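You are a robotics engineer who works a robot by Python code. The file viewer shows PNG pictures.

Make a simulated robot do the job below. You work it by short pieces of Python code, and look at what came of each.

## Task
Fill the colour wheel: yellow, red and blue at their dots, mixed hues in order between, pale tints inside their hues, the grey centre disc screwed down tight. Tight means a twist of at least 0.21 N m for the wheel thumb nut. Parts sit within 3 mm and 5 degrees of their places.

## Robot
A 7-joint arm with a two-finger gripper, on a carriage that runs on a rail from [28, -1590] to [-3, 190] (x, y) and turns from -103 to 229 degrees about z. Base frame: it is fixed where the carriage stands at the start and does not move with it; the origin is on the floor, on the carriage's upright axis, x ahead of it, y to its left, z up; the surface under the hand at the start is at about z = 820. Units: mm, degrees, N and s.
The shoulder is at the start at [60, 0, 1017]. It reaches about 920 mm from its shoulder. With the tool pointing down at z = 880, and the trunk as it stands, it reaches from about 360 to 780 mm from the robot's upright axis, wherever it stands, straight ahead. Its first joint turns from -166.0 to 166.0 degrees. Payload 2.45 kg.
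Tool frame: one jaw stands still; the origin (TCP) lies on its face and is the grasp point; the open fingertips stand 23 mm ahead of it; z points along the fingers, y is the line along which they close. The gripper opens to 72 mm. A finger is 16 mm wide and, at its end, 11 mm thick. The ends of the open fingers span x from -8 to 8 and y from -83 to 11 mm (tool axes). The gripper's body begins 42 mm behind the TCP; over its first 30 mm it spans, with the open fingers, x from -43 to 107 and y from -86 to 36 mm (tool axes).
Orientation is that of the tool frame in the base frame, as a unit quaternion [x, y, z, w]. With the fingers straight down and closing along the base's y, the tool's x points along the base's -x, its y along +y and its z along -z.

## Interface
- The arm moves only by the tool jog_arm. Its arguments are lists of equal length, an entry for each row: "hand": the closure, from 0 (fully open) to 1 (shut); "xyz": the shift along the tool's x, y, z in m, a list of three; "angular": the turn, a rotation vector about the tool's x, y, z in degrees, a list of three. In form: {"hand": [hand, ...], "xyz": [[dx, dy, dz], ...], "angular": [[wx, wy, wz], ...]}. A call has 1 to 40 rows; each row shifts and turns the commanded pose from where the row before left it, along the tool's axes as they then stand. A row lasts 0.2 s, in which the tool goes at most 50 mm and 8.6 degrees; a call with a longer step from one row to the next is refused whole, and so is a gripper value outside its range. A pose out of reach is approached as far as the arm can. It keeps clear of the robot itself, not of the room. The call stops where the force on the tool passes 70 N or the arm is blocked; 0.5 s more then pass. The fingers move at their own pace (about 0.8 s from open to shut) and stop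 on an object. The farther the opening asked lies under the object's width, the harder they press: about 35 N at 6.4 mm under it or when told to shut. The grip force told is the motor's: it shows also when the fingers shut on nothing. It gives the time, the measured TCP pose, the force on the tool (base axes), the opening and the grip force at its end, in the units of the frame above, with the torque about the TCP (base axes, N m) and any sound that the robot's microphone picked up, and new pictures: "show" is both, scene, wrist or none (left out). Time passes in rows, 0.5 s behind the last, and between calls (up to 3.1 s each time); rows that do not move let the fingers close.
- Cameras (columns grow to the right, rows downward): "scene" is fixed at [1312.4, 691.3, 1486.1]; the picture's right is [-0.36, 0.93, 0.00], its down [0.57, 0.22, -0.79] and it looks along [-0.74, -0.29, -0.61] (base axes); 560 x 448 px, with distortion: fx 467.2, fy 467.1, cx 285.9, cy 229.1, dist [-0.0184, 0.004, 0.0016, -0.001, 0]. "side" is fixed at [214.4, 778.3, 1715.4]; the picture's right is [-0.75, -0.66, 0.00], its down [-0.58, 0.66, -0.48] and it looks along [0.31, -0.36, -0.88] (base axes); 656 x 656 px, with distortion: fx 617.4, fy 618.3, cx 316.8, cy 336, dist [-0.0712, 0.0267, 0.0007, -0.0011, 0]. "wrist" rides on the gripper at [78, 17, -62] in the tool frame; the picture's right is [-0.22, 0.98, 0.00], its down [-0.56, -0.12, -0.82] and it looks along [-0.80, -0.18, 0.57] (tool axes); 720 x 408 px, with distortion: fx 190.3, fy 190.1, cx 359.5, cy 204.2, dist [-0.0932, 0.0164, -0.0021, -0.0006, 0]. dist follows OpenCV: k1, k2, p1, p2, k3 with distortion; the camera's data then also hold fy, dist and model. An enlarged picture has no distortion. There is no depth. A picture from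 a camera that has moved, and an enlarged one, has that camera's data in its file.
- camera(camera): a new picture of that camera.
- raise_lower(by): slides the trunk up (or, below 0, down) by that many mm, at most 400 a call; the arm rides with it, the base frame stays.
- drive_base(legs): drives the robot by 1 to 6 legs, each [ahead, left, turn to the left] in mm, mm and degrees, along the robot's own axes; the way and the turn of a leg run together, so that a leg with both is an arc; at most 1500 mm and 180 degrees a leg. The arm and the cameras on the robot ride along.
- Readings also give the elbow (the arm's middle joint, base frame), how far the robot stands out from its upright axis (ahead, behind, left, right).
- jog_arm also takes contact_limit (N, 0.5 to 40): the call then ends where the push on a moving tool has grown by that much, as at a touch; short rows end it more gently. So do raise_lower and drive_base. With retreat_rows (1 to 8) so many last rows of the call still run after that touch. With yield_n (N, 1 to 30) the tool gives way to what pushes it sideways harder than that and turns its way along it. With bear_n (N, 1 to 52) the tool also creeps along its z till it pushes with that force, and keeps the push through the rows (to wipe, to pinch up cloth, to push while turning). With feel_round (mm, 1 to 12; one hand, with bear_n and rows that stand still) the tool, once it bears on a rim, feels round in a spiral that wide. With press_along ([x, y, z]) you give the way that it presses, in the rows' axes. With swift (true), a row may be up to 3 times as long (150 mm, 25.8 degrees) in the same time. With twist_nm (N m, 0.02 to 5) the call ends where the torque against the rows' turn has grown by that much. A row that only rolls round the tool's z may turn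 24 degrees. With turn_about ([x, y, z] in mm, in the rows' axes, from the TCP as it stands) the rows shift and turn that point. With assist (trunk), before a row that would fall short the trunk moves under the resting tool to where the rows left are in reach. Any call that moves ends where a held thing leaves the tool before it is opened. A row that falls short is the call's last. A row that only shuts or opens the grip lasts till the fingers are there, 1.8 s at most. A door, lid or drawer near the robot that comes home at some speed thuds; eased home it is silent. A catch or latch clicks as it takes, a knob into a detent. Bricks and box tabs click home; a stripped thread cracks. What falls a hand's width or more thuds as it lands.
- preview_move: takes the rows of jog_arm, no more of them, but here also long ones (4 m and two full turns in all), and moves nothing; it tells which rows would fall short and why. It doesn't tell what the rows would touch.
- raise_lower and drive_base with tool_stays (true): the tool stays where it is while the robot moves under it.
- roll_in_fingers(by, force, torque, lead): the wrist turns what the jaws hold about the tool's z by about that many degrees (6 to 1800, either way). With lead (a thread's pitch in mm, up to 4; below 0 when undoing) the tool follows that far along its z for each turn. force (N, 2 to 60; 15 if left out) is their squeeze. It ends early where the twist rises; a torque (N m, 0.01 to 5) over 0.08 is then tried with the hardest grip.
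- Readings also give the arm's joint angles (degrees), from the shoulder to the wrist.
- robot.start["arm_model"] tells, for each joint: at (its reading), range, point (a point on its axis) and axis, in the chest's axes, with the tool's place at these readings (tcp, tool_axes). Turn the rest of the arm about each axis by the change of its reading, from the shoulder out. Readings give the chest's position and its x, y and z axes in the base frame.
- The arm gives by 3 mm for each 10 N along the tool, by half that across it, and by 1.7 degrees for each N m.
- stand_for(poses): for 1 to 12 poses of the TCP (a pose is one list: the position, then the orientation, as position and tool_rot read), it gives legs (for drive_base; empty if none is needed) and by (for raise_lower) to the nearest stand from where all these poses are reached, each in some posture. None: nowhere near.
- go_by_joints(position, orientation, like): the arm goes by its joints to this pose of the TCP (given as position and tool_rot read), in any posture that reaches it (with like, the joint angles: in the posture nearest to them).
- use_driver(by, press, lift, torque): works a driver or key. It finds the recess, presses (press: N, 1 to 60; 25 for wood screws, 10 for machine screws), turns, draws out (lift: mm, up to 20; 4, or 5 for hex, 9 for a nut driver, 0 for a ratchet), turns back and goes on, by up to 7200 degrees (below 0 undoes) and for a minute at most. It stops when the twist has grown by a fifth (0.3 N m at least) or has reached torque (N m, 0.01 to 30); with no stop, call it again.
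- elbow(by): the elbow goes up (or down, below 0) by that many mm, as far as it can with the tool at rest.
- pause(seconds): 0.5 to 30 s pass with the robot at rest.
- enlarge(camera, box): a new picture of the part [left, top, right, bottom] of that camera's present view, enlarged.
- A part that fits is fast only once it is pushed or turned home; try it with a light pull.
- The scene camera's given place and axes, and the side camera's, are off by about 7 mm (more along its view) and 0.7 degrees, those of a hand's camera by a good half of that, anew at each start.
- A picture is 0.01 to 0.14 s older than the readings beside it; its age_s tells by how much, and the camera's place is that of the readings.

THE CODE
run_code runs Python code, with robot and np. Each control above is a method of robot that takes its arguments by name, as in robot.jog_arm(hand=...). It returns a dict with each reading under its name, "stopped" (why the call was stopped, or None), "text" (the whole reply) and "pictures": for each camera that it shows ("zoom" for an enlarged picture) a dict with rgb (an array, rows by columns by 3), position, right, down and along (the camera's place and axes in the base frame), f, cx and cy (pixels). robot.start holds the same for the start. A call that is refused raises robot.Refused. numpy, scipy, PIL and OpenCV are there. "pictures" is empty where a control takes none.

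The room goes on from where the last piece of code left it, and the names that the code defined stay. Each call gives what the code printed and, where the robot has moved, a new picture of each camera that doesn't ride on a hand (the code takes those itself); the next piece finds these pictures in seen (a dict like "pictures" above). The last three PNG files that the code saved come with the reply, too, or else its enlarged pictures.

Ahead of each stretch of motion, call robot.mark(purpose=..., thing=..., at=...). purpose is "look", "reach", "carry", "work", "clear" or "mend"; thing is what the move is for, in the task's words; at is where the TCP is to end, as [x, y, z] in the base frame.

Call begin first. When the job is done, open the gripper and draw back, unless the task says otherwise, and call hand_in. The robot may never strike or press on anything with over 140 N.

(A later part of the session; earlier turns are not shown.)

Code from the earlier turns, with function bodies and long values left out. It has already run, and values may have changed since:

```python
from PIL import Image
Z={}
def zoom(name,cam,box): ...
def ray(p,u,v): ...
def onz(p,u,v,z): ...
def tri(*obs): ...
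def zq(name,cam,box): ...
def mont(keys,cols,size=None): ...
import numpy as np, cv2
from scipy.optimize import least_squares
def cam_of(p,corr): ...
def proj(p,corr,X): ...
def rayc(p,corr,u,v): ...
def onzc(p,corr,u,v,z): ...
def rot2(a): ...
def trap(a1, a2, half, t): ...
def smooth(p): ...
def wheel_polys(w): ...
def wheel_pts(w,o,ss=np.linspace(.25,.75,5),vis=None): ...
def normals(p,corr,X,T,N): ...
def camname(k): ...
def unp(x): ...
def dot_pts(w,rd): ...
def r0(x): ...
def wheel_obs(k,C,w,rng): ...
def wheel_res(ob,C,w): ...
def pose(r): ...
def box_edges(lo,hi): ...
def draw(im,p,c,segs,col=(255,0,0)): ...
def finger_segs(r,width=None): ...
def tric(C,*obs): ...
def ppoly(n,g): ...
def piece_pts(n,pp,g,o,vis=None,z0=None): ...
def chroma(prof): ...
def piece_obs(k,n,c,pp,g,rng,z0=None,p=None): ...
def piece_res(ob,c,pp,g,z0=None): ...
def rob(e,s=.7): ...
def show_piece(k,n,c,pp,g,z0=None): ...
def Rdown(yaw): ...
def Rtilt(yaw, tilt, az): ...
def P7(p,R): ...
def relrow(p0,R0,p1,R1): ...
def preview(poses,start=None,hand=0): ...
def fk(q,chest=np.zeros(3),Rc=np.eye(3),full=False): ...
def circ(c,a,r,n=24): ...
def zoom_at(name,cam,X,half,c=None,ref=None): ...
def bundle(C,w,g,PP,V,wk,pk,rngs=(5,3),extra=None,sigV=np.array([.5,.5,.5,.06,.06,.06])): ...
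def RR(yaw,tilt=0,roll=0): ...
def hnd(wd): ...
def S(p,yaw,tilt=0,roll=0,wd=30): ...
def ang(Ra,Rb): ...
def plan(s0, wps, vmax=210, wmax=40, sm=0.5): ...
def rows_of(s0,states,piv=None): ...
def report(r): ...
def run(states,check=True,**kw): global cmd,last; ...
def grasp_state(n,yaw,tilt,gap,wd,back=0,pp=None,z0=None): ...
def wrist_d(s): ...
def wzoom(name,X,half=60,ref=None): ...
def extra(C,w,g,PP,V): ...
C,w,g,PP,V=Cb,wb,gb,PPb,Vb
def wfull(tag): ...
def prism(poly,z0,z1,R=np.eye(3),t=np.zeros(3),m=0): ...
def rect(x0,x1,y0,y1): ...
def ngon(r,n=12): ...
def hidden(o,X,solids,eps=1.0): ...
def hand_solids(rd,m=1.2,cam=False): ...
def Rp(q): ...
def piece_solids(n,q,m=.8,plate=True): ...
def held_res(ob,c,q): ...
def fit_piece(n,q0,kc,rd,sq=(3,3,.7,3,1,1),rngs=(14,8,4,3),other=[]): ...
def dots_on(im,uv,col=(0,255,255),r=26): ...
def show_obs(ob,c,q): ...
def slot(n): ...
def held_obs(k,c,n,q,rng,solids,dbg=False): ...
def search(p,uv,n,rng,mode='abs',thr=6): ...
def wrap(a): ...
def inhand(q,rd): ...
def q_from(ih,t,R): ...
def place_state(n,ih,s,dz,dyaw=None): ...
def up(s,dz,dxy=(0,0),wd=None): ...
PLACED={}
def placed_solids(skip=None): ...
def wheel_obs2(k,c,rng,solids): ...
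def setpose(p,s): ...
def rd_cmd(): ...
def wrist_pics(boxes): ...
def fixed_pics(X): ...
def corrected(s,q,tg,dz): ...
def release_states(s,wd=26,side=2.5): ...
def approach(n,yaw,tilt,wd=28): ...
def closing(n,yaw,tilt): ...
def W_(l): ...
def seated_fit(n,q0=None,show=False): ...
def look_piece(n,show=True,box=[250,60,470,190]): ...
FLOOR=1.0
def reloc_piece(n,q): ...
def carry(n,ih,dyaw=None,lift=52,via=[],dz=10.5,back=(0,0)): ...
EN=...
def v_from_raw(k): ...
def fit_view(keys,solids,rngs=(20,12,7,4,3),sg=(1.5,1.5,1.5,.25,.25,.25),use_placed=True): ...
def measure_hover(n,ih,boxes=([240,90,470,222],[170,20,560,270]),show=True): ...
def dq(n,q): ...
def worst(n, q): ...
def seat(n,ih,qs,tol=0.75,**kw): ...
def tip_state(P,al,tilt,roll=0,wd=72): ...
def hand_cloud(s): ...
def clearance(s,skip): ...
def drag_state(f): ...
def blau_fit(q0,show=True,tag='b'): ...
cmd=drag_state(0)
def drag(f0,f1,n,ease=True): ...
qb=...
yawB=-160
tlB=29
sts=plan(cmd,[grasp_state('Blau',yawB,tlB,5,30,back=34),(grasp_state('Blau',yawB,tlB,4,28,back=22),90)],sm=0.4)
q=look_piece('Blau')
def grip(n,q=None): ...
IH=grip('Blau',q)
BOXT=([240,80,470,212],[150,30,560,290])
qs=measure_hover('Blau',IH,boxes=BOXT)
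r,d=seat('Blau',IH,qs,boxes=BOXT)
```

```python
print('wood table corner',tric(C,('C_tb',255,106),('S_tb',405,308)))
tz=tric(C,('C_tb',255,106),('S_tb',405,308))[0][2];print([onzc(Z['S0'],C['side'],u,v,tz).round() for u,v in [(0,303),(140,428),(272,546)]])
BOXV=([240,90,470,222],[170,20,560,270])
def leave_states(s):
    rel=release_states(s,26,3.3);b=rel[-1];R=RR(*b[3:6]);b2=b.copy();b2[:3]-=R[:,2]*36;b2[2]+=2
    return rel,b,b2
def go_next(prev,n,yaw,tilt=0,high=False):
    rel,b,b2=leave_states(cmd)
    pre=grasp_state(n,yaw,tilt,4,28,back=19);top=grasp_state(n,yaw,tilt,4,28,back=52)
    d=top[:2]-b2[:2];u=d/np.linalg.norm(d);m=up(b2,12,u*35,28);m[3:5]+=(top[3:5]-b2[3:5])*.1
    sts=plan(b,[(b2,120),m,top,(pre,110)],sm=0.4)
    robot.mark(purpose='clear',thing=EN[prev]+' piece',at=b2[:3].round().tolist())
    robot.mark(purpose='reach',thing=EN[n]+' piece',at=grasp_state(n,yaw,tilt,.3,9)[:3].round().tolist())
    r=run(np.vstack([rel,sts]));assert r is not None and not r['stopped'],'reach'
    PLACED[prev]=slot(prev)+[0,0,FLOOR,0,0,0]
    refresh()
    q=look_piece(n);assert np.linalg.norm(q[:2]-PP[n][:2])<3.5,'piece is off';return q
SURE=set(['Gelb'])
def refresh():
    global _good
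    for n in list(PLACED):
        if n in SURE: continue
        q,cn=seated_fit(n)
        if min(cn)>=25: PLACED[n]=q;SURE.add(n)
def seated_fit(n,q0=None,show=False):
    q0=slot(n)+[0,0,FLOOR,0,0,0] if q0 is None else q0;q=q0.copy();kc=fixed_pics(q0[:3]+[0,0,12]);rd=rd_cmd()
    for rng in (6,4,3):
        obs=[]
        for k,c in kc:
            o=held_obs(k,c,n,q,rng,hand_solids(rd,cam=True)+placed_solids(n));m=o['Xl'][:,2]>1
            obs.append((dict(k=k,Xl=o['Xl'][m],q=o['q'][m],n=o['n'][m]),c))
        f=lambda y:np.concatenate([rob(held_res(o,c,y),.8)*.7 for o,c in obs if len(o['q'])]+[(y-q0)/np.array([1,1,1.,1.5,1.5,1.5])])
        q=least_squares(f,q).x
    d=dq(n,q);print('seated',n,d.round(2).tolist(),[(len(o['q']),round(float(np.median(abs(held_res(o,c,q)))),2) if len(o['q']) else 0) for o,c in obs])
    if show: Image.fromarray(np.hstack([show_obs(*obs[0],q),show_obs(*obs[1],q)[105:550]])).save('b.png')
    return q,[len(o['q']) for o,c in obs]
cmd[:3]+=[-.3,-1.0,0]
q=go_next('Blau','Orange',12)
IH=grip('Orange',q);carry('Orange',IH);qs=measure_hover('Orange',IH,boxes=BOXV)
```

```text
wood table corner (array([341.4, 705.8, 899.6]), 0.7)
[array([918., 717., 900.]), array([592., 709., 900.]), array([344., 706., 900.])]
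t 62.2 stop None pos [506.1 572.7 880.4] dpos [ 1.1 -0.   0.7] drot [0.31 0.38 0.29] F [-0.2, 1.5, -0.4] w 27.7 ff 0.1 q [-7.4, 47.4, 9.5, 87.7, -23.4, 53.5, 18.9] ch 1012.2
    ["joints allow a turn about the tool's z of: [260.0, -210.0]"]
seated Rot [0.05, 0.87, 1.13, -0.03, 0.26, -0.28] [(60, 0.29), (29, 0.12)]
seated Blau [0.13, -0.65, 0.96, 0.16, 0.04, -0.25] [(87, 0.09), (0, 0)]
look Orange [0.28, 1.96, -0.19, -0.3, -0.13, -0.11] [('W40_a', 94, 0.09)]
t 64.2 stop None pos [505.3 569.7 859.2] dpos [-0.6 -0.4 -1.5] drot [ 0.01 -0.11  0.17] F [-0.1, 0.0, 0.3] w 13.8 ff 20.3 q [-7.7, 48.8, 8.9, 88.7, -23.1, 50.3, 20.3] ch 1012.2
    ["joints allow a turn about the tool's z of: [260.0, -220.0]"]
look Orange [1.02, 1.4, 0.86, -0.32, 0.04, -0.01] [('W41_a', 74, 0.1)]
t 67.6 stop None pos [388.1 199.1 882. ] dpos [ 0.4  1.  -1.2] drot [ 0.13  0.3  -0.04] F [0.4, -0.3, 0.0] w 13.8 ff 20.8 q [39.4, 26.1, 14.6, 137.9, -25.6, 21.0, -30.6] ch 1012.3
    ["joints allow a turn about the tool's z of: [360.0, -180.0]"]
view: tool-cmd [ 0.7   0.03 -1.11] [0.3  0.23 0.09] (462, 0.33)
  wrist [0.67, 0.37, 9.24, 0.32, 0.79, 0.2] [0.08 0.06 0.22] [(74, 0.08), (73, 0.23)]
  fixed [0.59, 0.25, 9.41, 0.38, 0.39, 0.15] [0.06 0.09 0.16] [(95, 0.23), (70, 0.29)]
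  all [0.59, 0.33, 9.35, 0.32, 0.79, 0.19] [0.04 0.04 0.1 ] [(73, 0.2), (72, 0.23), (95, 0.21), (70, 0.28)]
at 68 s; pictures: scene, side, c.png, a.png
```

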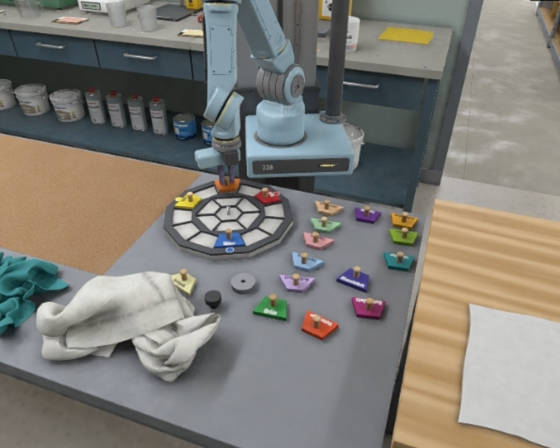

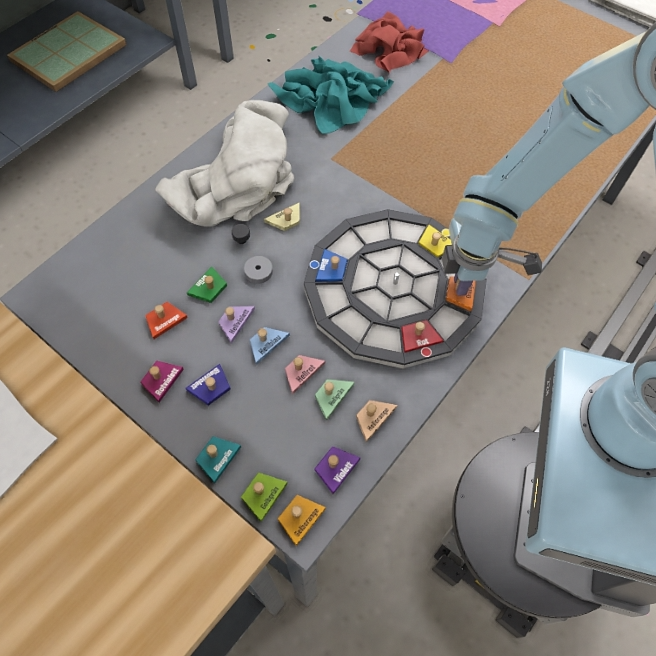

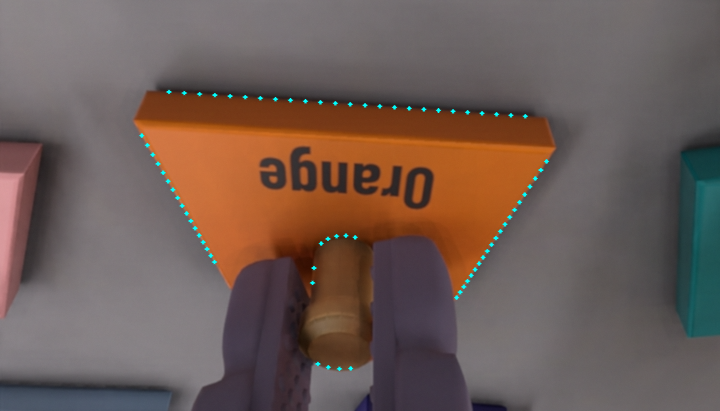

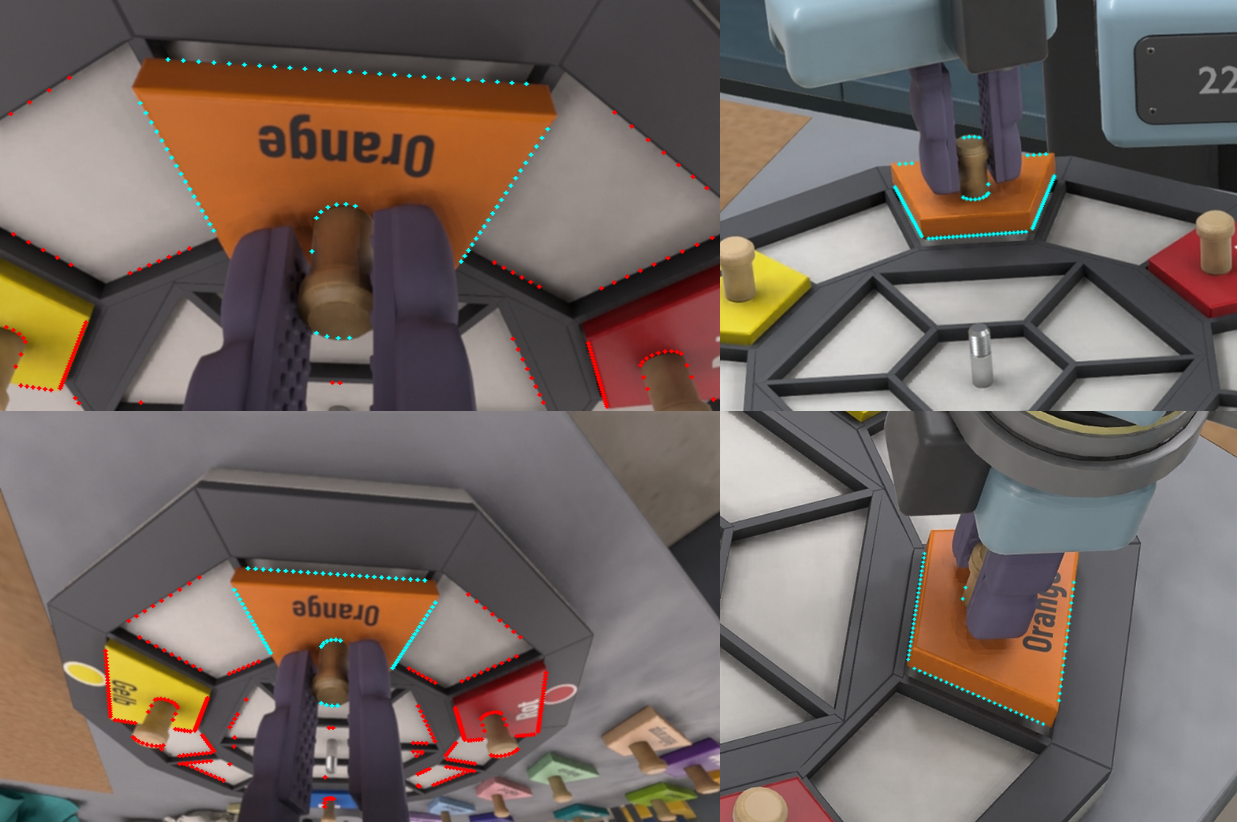

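```python
def seat2(n,ih,qs,boxes=BOXV):
    r,d=seat(n,ih,qs,boxes=boxes)
    if r['stopped']:
        dz=np.clip(r['position'][2]-cmd[2],0,4);cmd[2]+=dz;print('resync z',dz)
    assert d[2]<2.4,'not in'
    # the piece itself must not have tipped in the fingers
    rd=rd_cmd();ks=wrist_pics([boxes[0]]);q0=q_from(ih,*pose(rd));q=q0.copy()
    for rng in (8,4):
        o=held_obs(ks[0],C['wrist'],n,q,rng,hand_solids(rd));m=o['Xl'][:,2]>1;o=dict(k=ks[0],Xl=o['Xl'][m],q=o['q'][m],n=o['n'][m])
    e=np.abs(held_res(o,C['wrist'],q0));print('in-hand change px',len(e),np.percentile(e,[50,85]).round(1) if len(e) else None)
    assert len(e)>8 and np.percentile(e,70)<3,'tipped in hand'
def fetch(prev,n,yaw,tilt=0,dyaw=None,boxes=BOXV,**kw):
    global IH,qs
    q=go_next(prev,n,yaw,tilt);IH=grip(n,q);carry(n,IH,dyaw=dyaw,**kw);qs=measure_hover(n,IH,boxes=boxes)
seat2('Orange',IH,qs)
fetch('Orange','Violett',55)
```

```text
t 68.0 stop None pos [388.7 197.5 880.3] dpos [ 1.6 -0.3 -0.7] drot [0.13 0.3  0.28] F [-0.3, -0.3, 0.0] w 13.8 ff 21.1 q [39.4, 26.3, 14.3, 138.0, -25.7, 20.5, -30.5] ch 1012.2
    ["joints allow a turn about the tool's z of: [360.0, -180.0]"]
view: tool-cmd [ 0.78 -0.94 -0.73] [0.29 0.21 0.34] (466, 0.38)
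  wrist [0.19, -0.91, 7.45, 0.25, 0.76, 0.21] [0.08 0.06 0.22] [(74, 0.08), (73, 0.26)]
  fixed [0.03, -1.13, 7.63, 0.22, 0.45, 0.41] [0.06 0.08 0.16] [(96, 0.19), (70, 0.25)]
  all [0.04, -1.02, 7.6, 0.27, 0.82, 0.41] [0.04 0.04 0.1 ] [(73, 0.41), (72, 0.26), (96, 0.19), (70, 0.12)]
t 68.4 stop None pos [386.8 199.2 879.6] dpos [-0.3  0.4 -1. ] drot [0.13 0.3  0.14] F [-0.2, -0.1, -0.2] w 13.8 ff 21.0 q [39.0, 26.3, 14.1, 138.1, -25.5, 20.4, -30.0] ch 1012.3
    ["joints allow a turn about the tool's z of: [360.0, -180.0]"]
view: tool-cmd [ 0.44 -0.94 -0.6 ] [0.28 0.22 0.19] (463, 0.34)
  wrist [-0.2, 0.09, 7.16, -0.18, 0.7, 0.22] [0.08 0.06 0.22] [(75, 0.1), (73, 0.26)]
  fixed [-0.31, -0.29, 7.34, -0.13, 0.5, 0.48] [0.06 0.08 0.16] [(96, 0.16), (70, 0.24)]
  all [-0.34, -0.06, 7.35, -0.06, 1.11, 0.59] [0.04 0.05 0.1 ] [(73, 0.49), (73, 0.32), (96, 0.28), (71, 0.25)]
overhang before last correction 0.36
t 69.5 stop None pos [386.6 199.2 872.9] dpos [-0.8  0.3 -1.1] drot [ 0.24  0.34 -0.02] F [-0.8, 0.8, 0.1] w 13.8 ff 20.7 q [38.3, 27.3, 13.2, 138.1, -25.8, 19.2, -29.1] ch 1012.3
    ["joints allow a turn about the tool's z of: [360.0, -180.0]"]
in pocket (hand): [0.36, -0.36, 1.44, -0.45, 0.36, 0.25] tool-cmd [ 0.81 -1.34  0.1 ] (442, 0.34)
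in-hand change px 49 [0.3 0.7]
t 73.3 stop None pos [356.2 562.9 880. ] dpos [-0.3  0.5  0.3] drot [ 0.05 -0.1   0.03] F [1.1, -0.2, 0.5] w 27.5 ff 0.0 q [-9.5, 36.9, 19.3, 114.0, -31.3, 37.6, 3.9] ch 1011.8
    ["joints allow a turn about the tool's z of: [310.0, -200.0]"]
seated Blau [0.38, -0.49, 1.17, 0.16, 0.12, -0.14] [(87, 0.1), (70, 0.1)]
seated Orange [0.25, -0.59, 1.15, -0.16, 0.19, -0.16] [(40, 0.1), (0, 0)]
look Violett [0.2, 2.12, -0.37, -0.0, -0.07, 0.15] [('W52_a', 93, 0.13)]
t 75.0 stop None pos [359.3 561.1 860.9] dpos [-0.4 -0.2  0.2] drot [ 0.05 -0.1   0.03] F [-0.5, 0.0, 0.9] w 13.5 ff 20.6 q [-10.0, 39.0, 18.1, 114.1, -31.8, 35.0, 5.1] ch 1011.8
    ["joints allow a turn about the tool's z of: [310.0, -200.0]"]
look Violett [-0.47, 0.97, -0.42, -0.25, -0.16, -0.01] [('W53_a', 74, 0.1)]
t 79.0 stop None pos [498.  355.7 883.7] dpos [ 0.5  0.6 -0.7] drot [ 0.29  0.14 -0.03] F [0.5, -0.1, -0.8] w 13.5 ff 20.5 q [5.8, 35.5, -2.0, 112.9, -6.8, 36.8, 45.6] ch 1011.9
    ["joints allow a turn about the tool's z of: [250.0, -260.0]"]
view: tool-cmd [-0.52 -0.3  -0.89] [0.14 0.01 0.2 ] (469, 0.23)
  wrist [-0.57, 0.01, 9.79, 0.07, 0.13, 0.82] [0.06 0.1  0.15] [(67, 0.26), (73, 0.29)]
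  fixed [-0.58, -0.11, 9.74, 0.24, -0.02, 0.07] [0.12 0.09 0.24] [(81, 0.09), (14, 0.06)]
  all [-0.55, -0.05, 9.84, 0.18, -0.23, 0.34] [0.05 0.05 0.12] [(67, 0.4), (73, 0.27), (81, 0.22), (14, 0.06)]
at 79 s; pictures: scene, side, b.png, c.png, a.png
```

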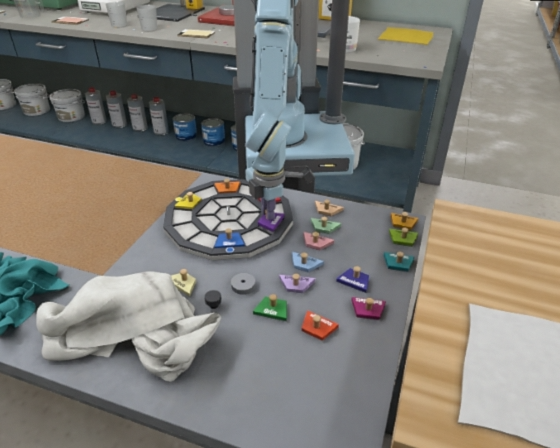

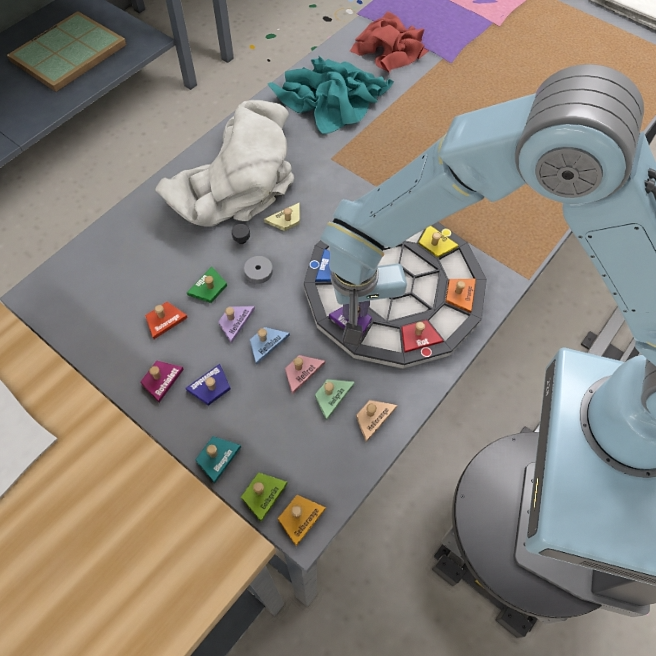

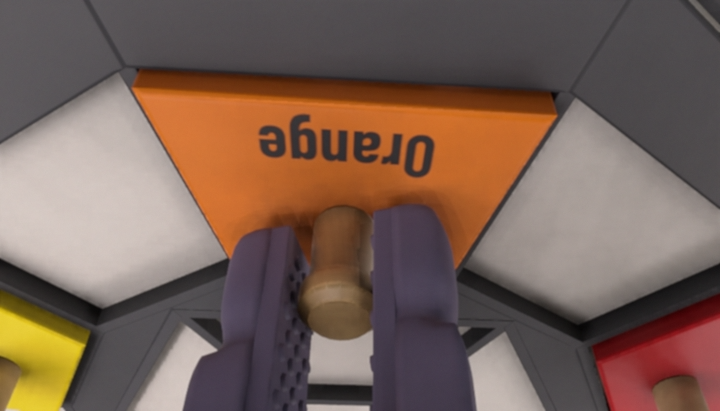

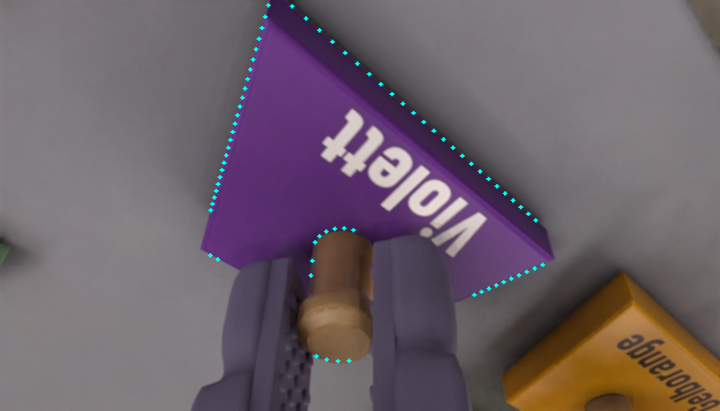

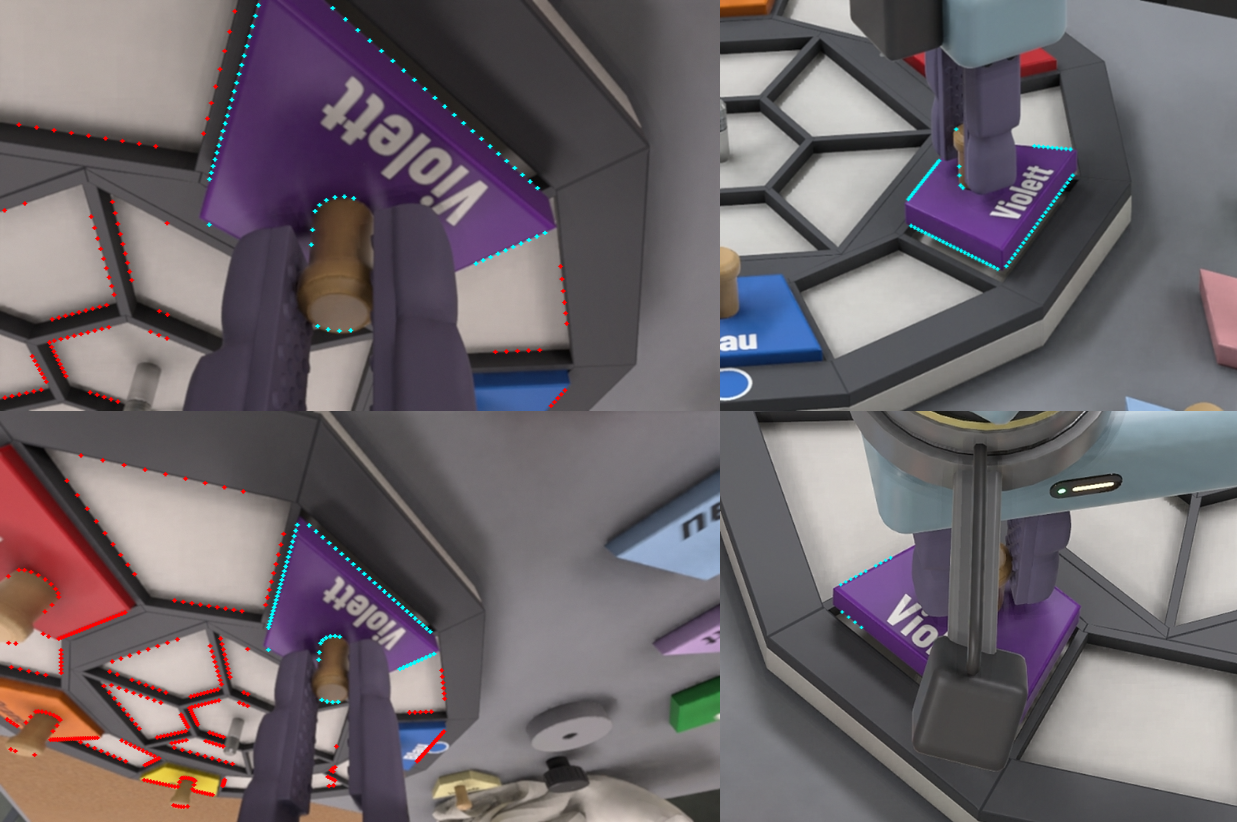

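```python
def seat2(n,ih,qs,boxes=BOXV):
    r,d=seat(n,ih,qs,tol=0.0 if dq(n,qs[-1])[2]>7.8 else .7,boxes=boxes)
    if r['stopped']:
        dz=np.clip(r['position'][2]-cmd[2],0,4);cmd[2]+=dz;print('resync z',dz)
    assert d[2]<2.4,'not in'
    rd=rd_cmd();ks=wrist_pics([boxes[0]]);q0=q_from(ih,*pose(rd))
    o=held_obs(ks[0],C['wrist'],n,q0,8,hand_solids(rd));m=o['Xl'][:,2]>1;o=dict(k=ks[0],Xl=o['Xl'][m],q=o['q'][m],n=o['n'][m])
    e=np.abs(held_res(o,C['wrist'],q0));print('in-hand change px',len(e),np.percentile(e,[50,85]).round(1) if len(e) else None)
    assert len(e)>8 and np.percentile(e,70)<3,'tipped in hand'
seat2('Violett',IH,qs)
fetch('Violett','Gruen',0,back=(-4,-1))
```

```text
t 79.6 stop None pos [497.9 354.3 882.1] dpos [-0.2 -0.8  0.3] drot [0.19 0.18 0.37] F [-0.1, -0.5, -0.5] w 13.5 ff 20.5 q [5.9, 35.7, -2.0, 112.9, -6.7, 36.6, 45.6] ch 1011.9
    ["joints allow a turn about the tool's z of: [250.0, -260.0]"]
view: tool-cmd [-0.16 -1.21 -0.51] [0.17 0.03 0.39] (458, 0.26)
  wrist [0.33, -0.85, 7.57, 0.01, 0.18, 0.94] [0.06 0.09 0.15] [(67, 0.2), (73, 0.28)]
  fixed [0.33, -1.03, 7.26, 0.25, -0.04, 0.08] [0.12 0.09 0.23] [(83, 0.08), (13, 0.05)]
  all [0.39, -0.96, 7.38, 0.18, -0.09, 0.32] [0.05 0.05 0.12] [(68, 0.23), (74, 0.28), (81, 0.16), (13, 0.29)]
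t 80.0 stop None pos [497.1 356.6 882. ] dpos [-0.6  0.5  0.4] drot [ 0.15  0.07 -0.02] F [-0.1, 0.3, -0.7] w 13.5 ff 21.6 q [5.6, 35.7, -2.2, 112.9, -6.5, 36.5, 46.1] ch 1011.9
    ["joints allow a turn about the tool's z of: [250.0, -260.0]"]
view: tool-cmd [-0.47 -1.28 -0.16] [0.19 0.   0.22] (459, 0.24)
  wrist [-0.34, 0.05, 7.69, -0.31, 0.19, 0.83] [0.06 0.09 0.15] [(67, 0.2), (73, 0.26)]
  fixed [-0.36, 0.17, 7.54, -0.23, 0.05, 0.04] [0.12 0.09 0.23] [(82, 0.08), (12, 0.03)]
  all [-0.3, 0.03, 7.58, -0.08, -0.07, 0.16] [0.05 0.05 0.12] [(67, 0.37), (73, 0.21), (82, 0.3), (13, 0.12)]
overhang before last correction 0.3
t 81.1 stop None pos [497.4 357.1 873.7] dpos [-0.6  1.1 -1.1] drot [ 0.25  0.03 -0.11] F [0.9, -0.7, 0.0] w 13.5 ff 20.9 q [5.6, 36.5, -2.1, 113.1, -6.2, 35.5, 46.3] ch 1011.9
    ["joints allow a turn about the tool's z of: [250.0, -260.0]"]
in pocket (hand): [-0.4, 0.41, 1.2, -0.18, 0.1, 0.19] tool-cmd [-0.85 -0.64  0.32] (446, 0.25)
in-hand change px 24 [0.8 1.2]
t 84.7 stop None pos [725.5 465.3 878.4] dpos [ 0.5  1.1 -1.3] drot [-0.23  0.23 -0.11] F [0.3, 0.1, -0.7] w 27.5 ff 0.2 q [5.2, 71.5, 3.3, 33.2, -29.9, 90.1, -4.8] ch 1011.9
    ["joints allow a turn about the tool's z of: [190.0, -170.0]"]
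seated Orange [0.25, -0.58, 1.15, -0.17, 0.19, -0.14] [(40, 0.09), (0, 0)]
seated Violett [-0.57, -0.14, 0.75, -0.18, -0.01, 0.0] [(0, 0), (63, 0.08)]
look Gruen [1.89, 0.05, 0.81, 0.02, 0.01, 0.14] [('W64_a', 96, 0.18)]
t 86.7 stop None pos [724.8 460.9 860.7] dpos [-1.2  0.4  0. ] drot [-0.11 -0.11  0.11] F [-0.4, 0.1, -0.8] w 13.7 ff 21.1 q [5.6, 72.1, 3.6, 35.1, -29.0, 86.6, -3.9] ch 1011.9
    ["joints allow a turn about the tool's z of: [190.0, -170.0]"]
look Gruen [0.41, 1.14, 0.78, -0.35, -0.04, 0.21] [('W65_a', 73, 0.09)]
t 89.6 stop None pos [581.8 190.  882.4] dpos [ 0.2 -0.3 -0.8] drot [0.18 0.18 0.1 ] F [-0.4, -0.5, -0.3] w 13.7 ff 21.2 q [26.6, 41.6, -1.2, 99.3, -10.4, 45.6, 22.4] ch 1011.9
    ["joints allow a turn about the tool's z of: [260.0, -230.0]"]
view: tool-cmd [-0.27 -0.52 -1.37] [0.11 0.08 0.01] (160, 0.22)
  wrist [-0.37, -0.32, 9.15, 0.03, 0.5, 0.33] [0.08 0.08 0.18] [(73, 0.16), (73, 0.19)]
  fixed [-0.38, -0.42, 9.19, 0.14, 0.33, 0.15] [0.11 0.11 0.24] [(76, 0.11), (18, 0.14)]
  all [-0.37, -0.33, 9.2, 0.04, 0.42, 0.18] [0.05 0.05 0.13] [(73, 0.2), (73, 0.19), (76, 0.14), (18, 0.1)]
at 90 s; pictures: scene, side, b.png, c.png, a.png
```

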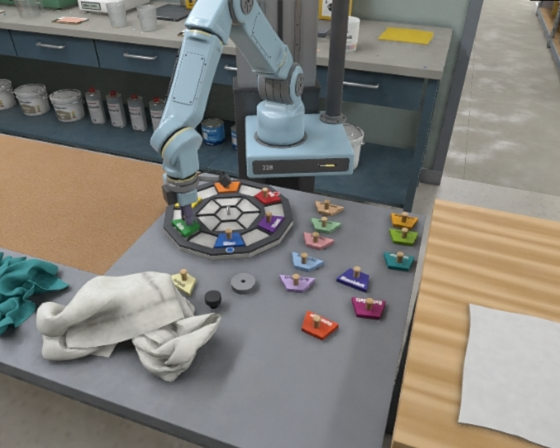

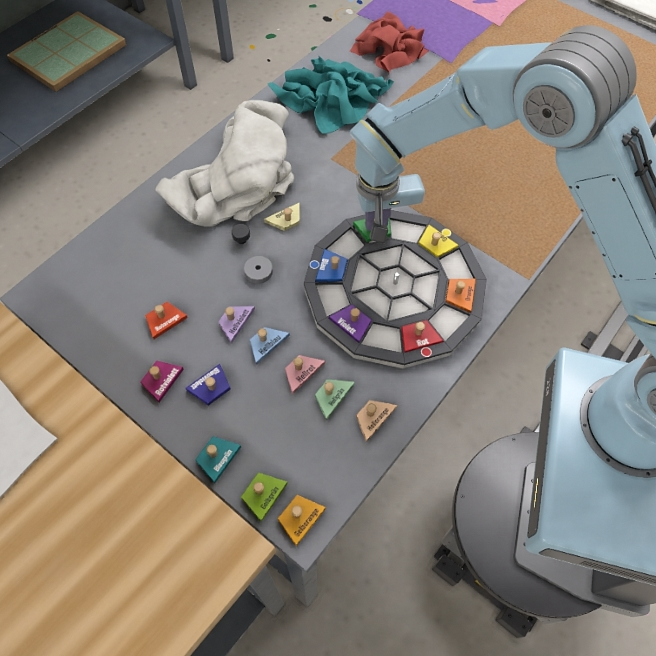

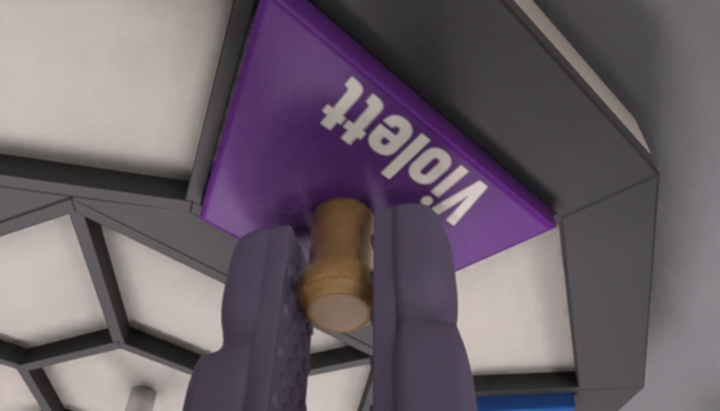

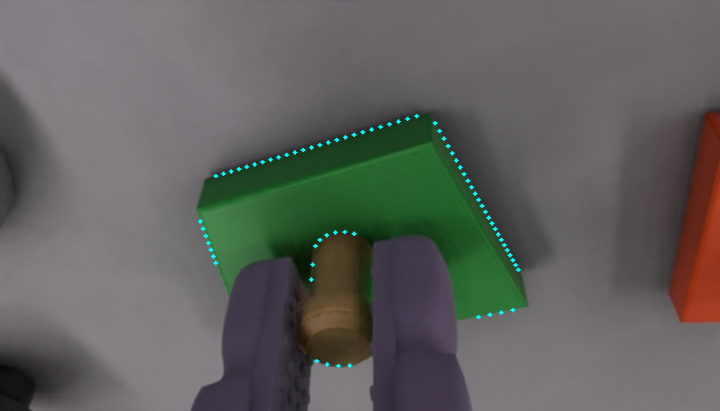

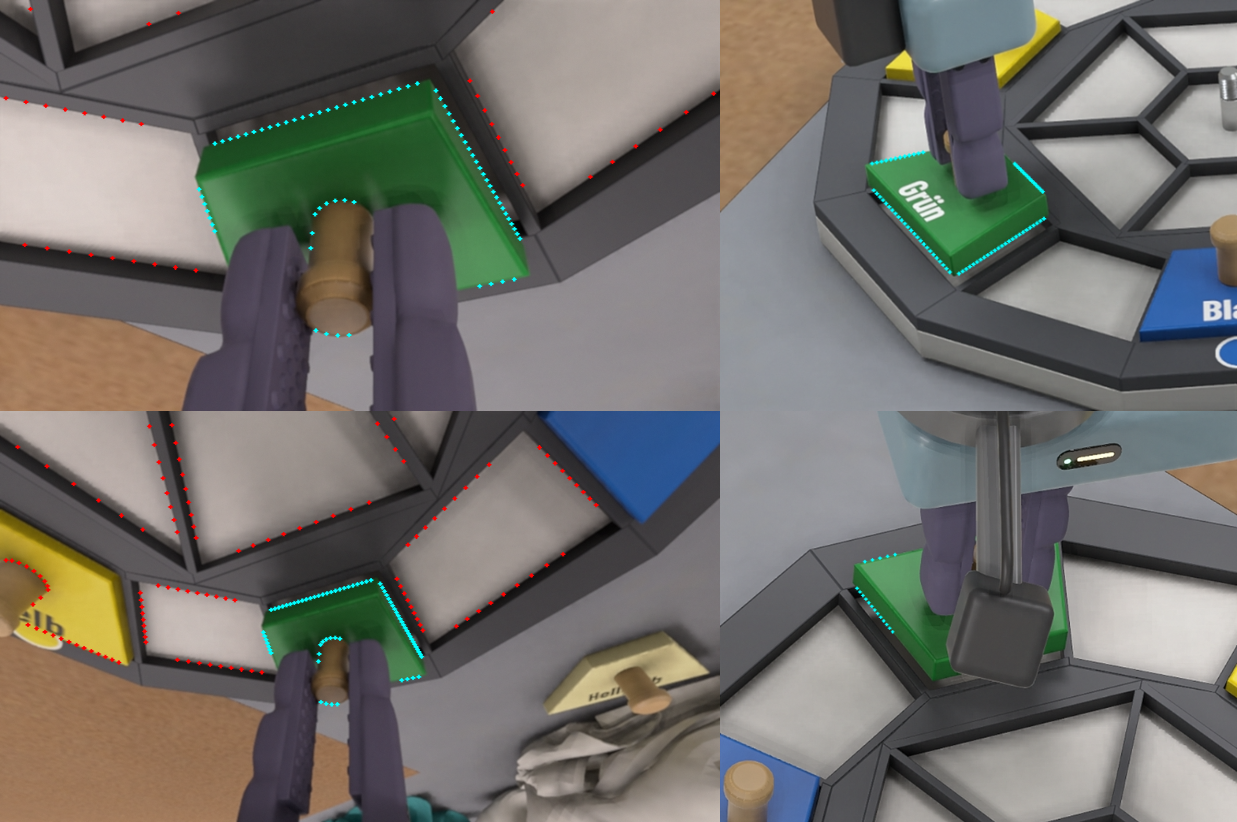

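```python
def seat(n,ih,qs,tol=0.75,**kw):
    q=qs[-1];tg=slot(n)
    for it in range(3):
        assert np.linalg.norm(qs[0][:2]-q[:2])<0.6,'cameras disagree'
        if worst(n,q)<(tol if it==0 else 0.9): break
        s1=corrected(cmd,q,tg+([-.15,.5,0,0,0,0] if it==0 else 0),min(7.2,dq(n,q)[2]));run([s1],check=False)
        qs=measure_hover(n,ih,**kw);q=qs[-1]
    print('overhang before last correction',round(worst(n,q),2))
    s1=corrected(cmd,q,tg+[0,-.1,0,0,0,0],min(6.9,dq(n,q)[2]));h=min(6.9,dq(n,q)[2])-FLOOR
    r=run([s1]+[up(s1,-d) for d in (1.6,h-1.6,h+0.3)],check=False,contact_limit=4)
    ks=wrist_pics([[240,80,470,212],[170,20,560,270]]);rd=rd_cmd();qk=q_from(ih,*pose(rd))
    v,wo,info=fit_view(ks,hand_solids(rd,2)+piece_solids(n,qk,3))
    o0,R0=cam_of(Z[ks[0]],C['wrist']);o1,R1_=cam_of(Z[ks[0]],C['wrist']+v);M=R1_.T@R0;t=o1+M@(cmd[:3]-o0)
    qk=q_from(ih,t,M@RR(*cmd[3:6]));print('in pocket (hand):',dq(n,qk).round(2).tolist(),'tool-cmd',(t-cmd[:3]).round(2),info)
    Image.fromarray(Z[ks[0]]['rgb']).save('b.png')
    return r,dq(n,qk)
def refresh():
    for n in list(PLACED):
        if n in SURE: continue
        q,cn=seated_fit(n)
        if sum(cn)>=40: PLACED[n]=q
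        if min(cn)>=25: SURE.add(n)
def report(r):
    p,R=pose(r)
    print('t',r['time_s'],r['stopped'] or '','dpos',(p-cmd[:3]).round(1),'F',r['contact_force'],'w',r['width'],'ff',r['finger_force'],'q',np.round(r['joint angles']).astype(int).tolist(),'ch',r['chest position'][2])
    ex=[l for l in r['text'].split('\n') if l.split(':')[0] not in ('time_s','position','tool_rot','contact_force','torque','width','finger_force','joint angles','elbow','trunk travel left (down, up)','robot x, y, heading','stands out','chest position','chest axes') and not l.startswith('joints allow') and not l.startswith('stopped in')]
    if ex: print('   ',ex)
BOXV=([240,80,470,212],[170,20,560,270])
seat2('Gruen',IH,qs,BOXV)
fetch('Gruen','Gelborange',0,boxes=BOXV)
```

```text
t 90.1  dpos [ 0.9  0.2 -1.5] F [0.2, -0.3, 0.4] w 13.7 ff 20.7 q [26, 42, -1, 100, -10, 45, 23] ch 1011.9
view: tool-cmd [-0.37 -0.48 -1.24] [0.09 0.02 0.06] (168, 0.22)
  wrist [-0.21, 0.52, 7.28, 0.08, 0.47, 0.27] [0.08 0.08 0.18] [(73, 0.16), (73, 0.19)]
  fixed [-0.17, 0.29, 7.19, 0.23, 0.31, 0.22] [0.12 0.12 0.24] [(75, 0.12), (18, 0.33)]
  all [-0.15, 0.45, 7.18, 0.1, 0.42, 0.15] [0.05 0.05 0.13] [(73, 0.17), (73, 0.26), (76, 0.27), (18, 0.08)]
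overhang before last correction 0.44
t 91.2  dpos [ 1.4  0.8 -1.5] F [0.7, 0.3, 1.7] w 13.7 ff 21.2 q [26, 42, -1, 99, -10, 44, 23] ch 1011.9
in pocket (hand): [0.55, 0.14, 1.49, 0.03, 0.18, 0.18] tool-cmd [ 0.16 -0.19 -0.52] (164, 0.21)
in-hand change px 23 [0.1 0.7]
t 95.8  dpos [-0.8 -1.   0.1] F [-0.1, 0.0, -0.6] w 27.1 ff 0.1 q [-25, 43, 8, 98, -20, 47, 50] ch 1012.2
seated Orange [0.25, -0.58, 1.15, -0.17, 0.19, -0.15] [(40, 0.09), (0, 0)]
seated Violett [-0.64, -0.0, 1.01, -0.12, -0.02, -0.22] [(62, 0.18), (63, 0.12)]
seated Gruen [0.18, -0.4, 1.16, 0.5, 0.14, -0.1] [(63, 0.19), (72, 0.1)]
look Gelborange [0.02, 2.27, -0.72, -0.15, 0.02, 0.07] [('W75_a', 96, 0.09)]
t 97.3  dpos [-0.3 -0.6  0.1] F [0.4, 0.2, 0.5] w 13.7 ff 21.4 q [-25, 45, 7, 98, -20, 44, 51] ch 1012.2
look Gelborange [0.65, 1.09, 0.58, -0.19, 0.04, 0.03] [('W76_a', 74, 0.13)]
t 101.2  dpos [ 1.2 -0.9 -0.7] F [0.0, -0.5, 0.1] w 13.7 ff 21.4 q [49, 29, 19, 130, -30, 27, -48] ch 1012.0
view: tool-cmd [ 0.76 -2.67  0.39] [ 0.2   0.01 -0.05] (486, 0.28)
  wrist [0.6, -2.46, 11.04, 0.07, 0.43, 0.29] [0.09 0.07 0.17] [(76, 0.13), (74, 0.14)]
  fixed [0.64, -2.63, 11.02, -0.05, 0.13, 0.39] [0.08 0.08 0.24] [(74, 0.23), (67, 0.08)]
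  all [0.58, -2.53, 11.06, 0.02, 0.29, 0.46] [0.04 0.04 0.09] [(76, 0.19), (74, 0.15), (74, 0.2), (67, 0.14)]
at 101 s; pictures: scene, side, b.png, c.png, a.png
```

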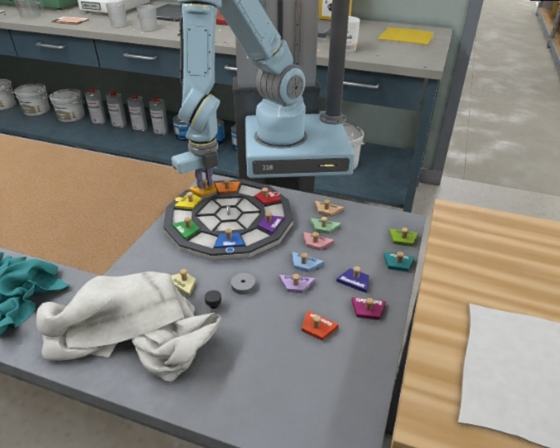

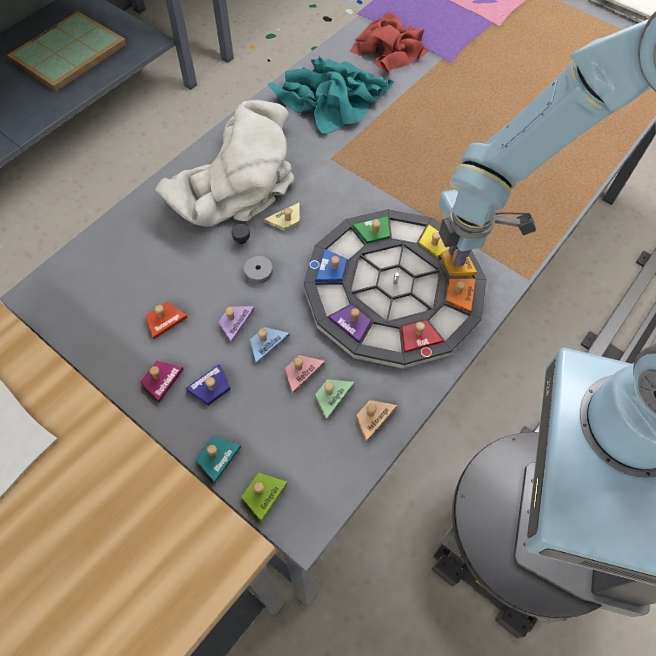

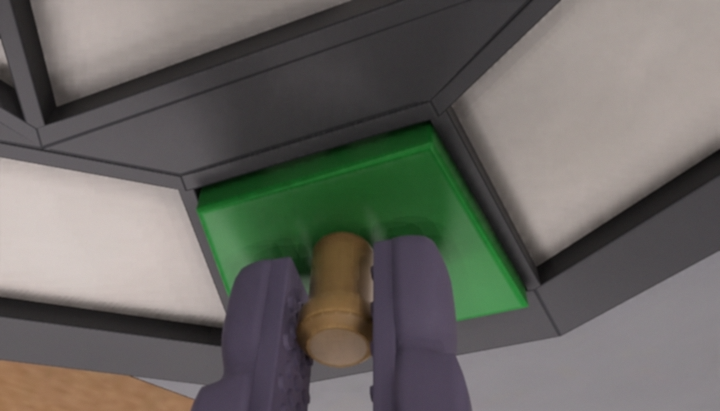

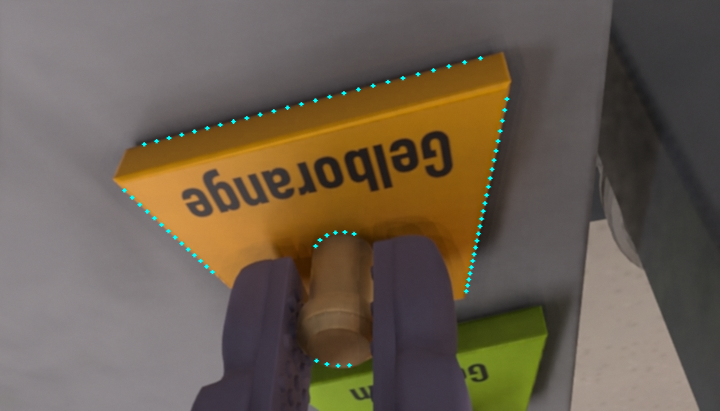

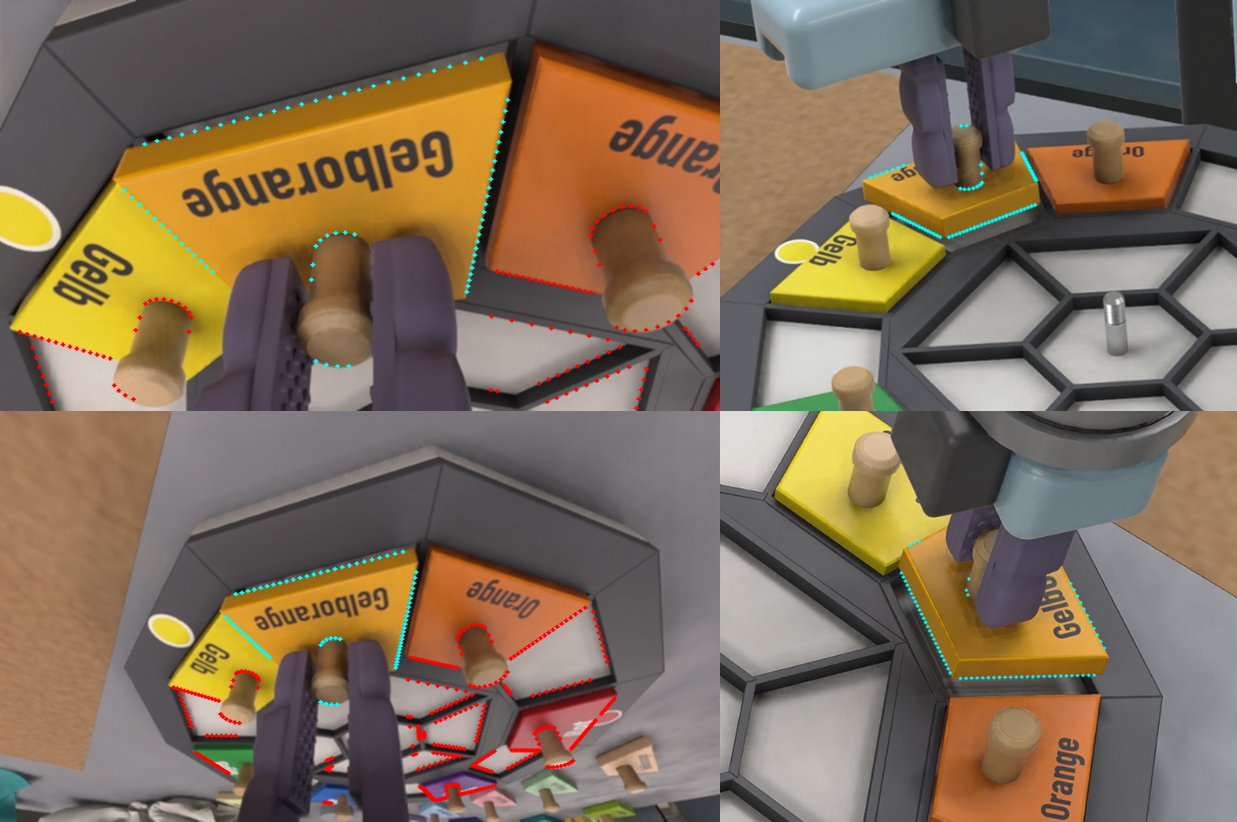

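```python
cmd[1]-=1.3
seat2('Gelborange',IH,qs,BOXV)
print(wrist_d(grasp_state('Rotorange',26,-17,1,28)),wrist_d(grasp_state('Rotorange',26,-17,4,28,back=52)))
BOXN=([230,90,480,233],[170,40,560,290])
fetch('Gelborange','Rotorange',26,-17,boxes=BOXN,back=(-8,-4))
```

```text
t 101.9  dpos [-0.4 -0.6  0. ] F [0.2, 0.5, -0.3] w 13.7 ff 21.1 q [48, 30, 19, 131, -31, 26, -46] ch 1012.0
view: tool-cmd [ 0.55 -1.8   0.12] [ 0.17  0.02 -0.15] (477, 0.26)
  wrist [-0.28, 0.14, 6.9, -0.1, 0.37, 0.15] [0.09 0.07 0.17] [(76, 0.18), (74, 0.21)]
  fixed [-0.22, -0.02, 6.72, -0.15, -0.07, 0.37] [0.09 0.08 0.31] [(58, 0.22), (50, 0.06)]
  all [-0.29, 0.08, 6.79, -0.11, -0.06, 0.38] [0.04 0.04 0.09] [(76, 0.22), (74, 0.22), (59, 0.29), (48, 0.1)]
overhang before last correction 0.32
t 103.6 stopped in row 4: the force on the tool changed by as much as was asked; the commanded pose now lies on the row's line, as far along as the tool got dpos [0.  0.5 1.2] F [0.5, -1.2, 0.5] w 13.7 ff 21.1 q [48, 30, 18, 131, -31, 25, -46] ch 1011.9
in pocket (hand): [-0.01, 1.15, 1.22, 0.27, 0.14, 0.05] tool-cmd [ 0.42 -0.52  0.68] (420, 0.28)
resync z 1.2169342469642288
in-hand change px 50 [0.4 1.1]
715.5900836047537 703.449131856881
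t 108.1  dpos [ 0.2  0.5 -1. ] F [0.6, 0.0, 0.4] w 27.5 ff 0.0 q [1, 69, 9, 40, -27, 63, -13] ch 1012.0
seated Orange [0.24, -0.58, 1.15, -0.17, 0.19, -0.16] [(40, 0.09), (0, 0)]
seated Gelborange [0.04, 0.12, 0.83, -0.02, 0.12, -0.18] [(65, 0.07), (0, 0)]
look Rotorange [0.19, 0.42, 0.49, -0.27, -0.06, 0.08] [('W85_a', 99, 0.1)]
t 109.7  dpos [-0.2  0.7  0.8] F [0.1, 0.2, 0.4] w 14.0 ff 21.0 q [1, 72, 9, 37, -27, 64, -14] ch 1012.0
look Rotorange [0.1, 1.28, 0.08, -0.11, 0.09, 0.02] [('W86_a', 77, 0.09)]
PREVIEW would fall short: row 15, 16 (row 15: joint 4 at its end (1 is at the shoulder); short by 5.0 mm and 0.0 degrees; the last pose is in reach with the trunk moved by -50.0 mm; with assist the robot looks for a place from which the rows are in reach)
Traceback (most recent call last):
  File "code47", line 5, in <module>
    fetch('Gelborange','Rotorange',26,-17,boxes=BOXN,back=(-8,-4))
    ~~~~~^^^^^^^^^^^^^^^^^^^^^^^^^^^^^^^^^^^^^^^^^^^^^^^^^^^^^^^^^
  File "code44", line 14, in fetch
    q=go_next(prev,n,yaw,tilt);IH=grip(n,q);carry(n,IH,dyaw=dyaw,**kw);qs=measure_hover(n,IH,boxes=boxes)
                                            ~~~~~^^^^^^^^^^^^^^^^^^^^^
  File "code29", line 16, in carry
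    r=run(sts);assert r is not None and not r['stopped'] and r['width']>11,'carry'
                      ^^^^^^^^^^^^^^^^^^^^^^^^^^^^^^^^^^^^^^^^^^^^^^^^^^^^
AssertionError: carry
at 110 s; pictures: scene, side, a.png, b.png, c.png
```

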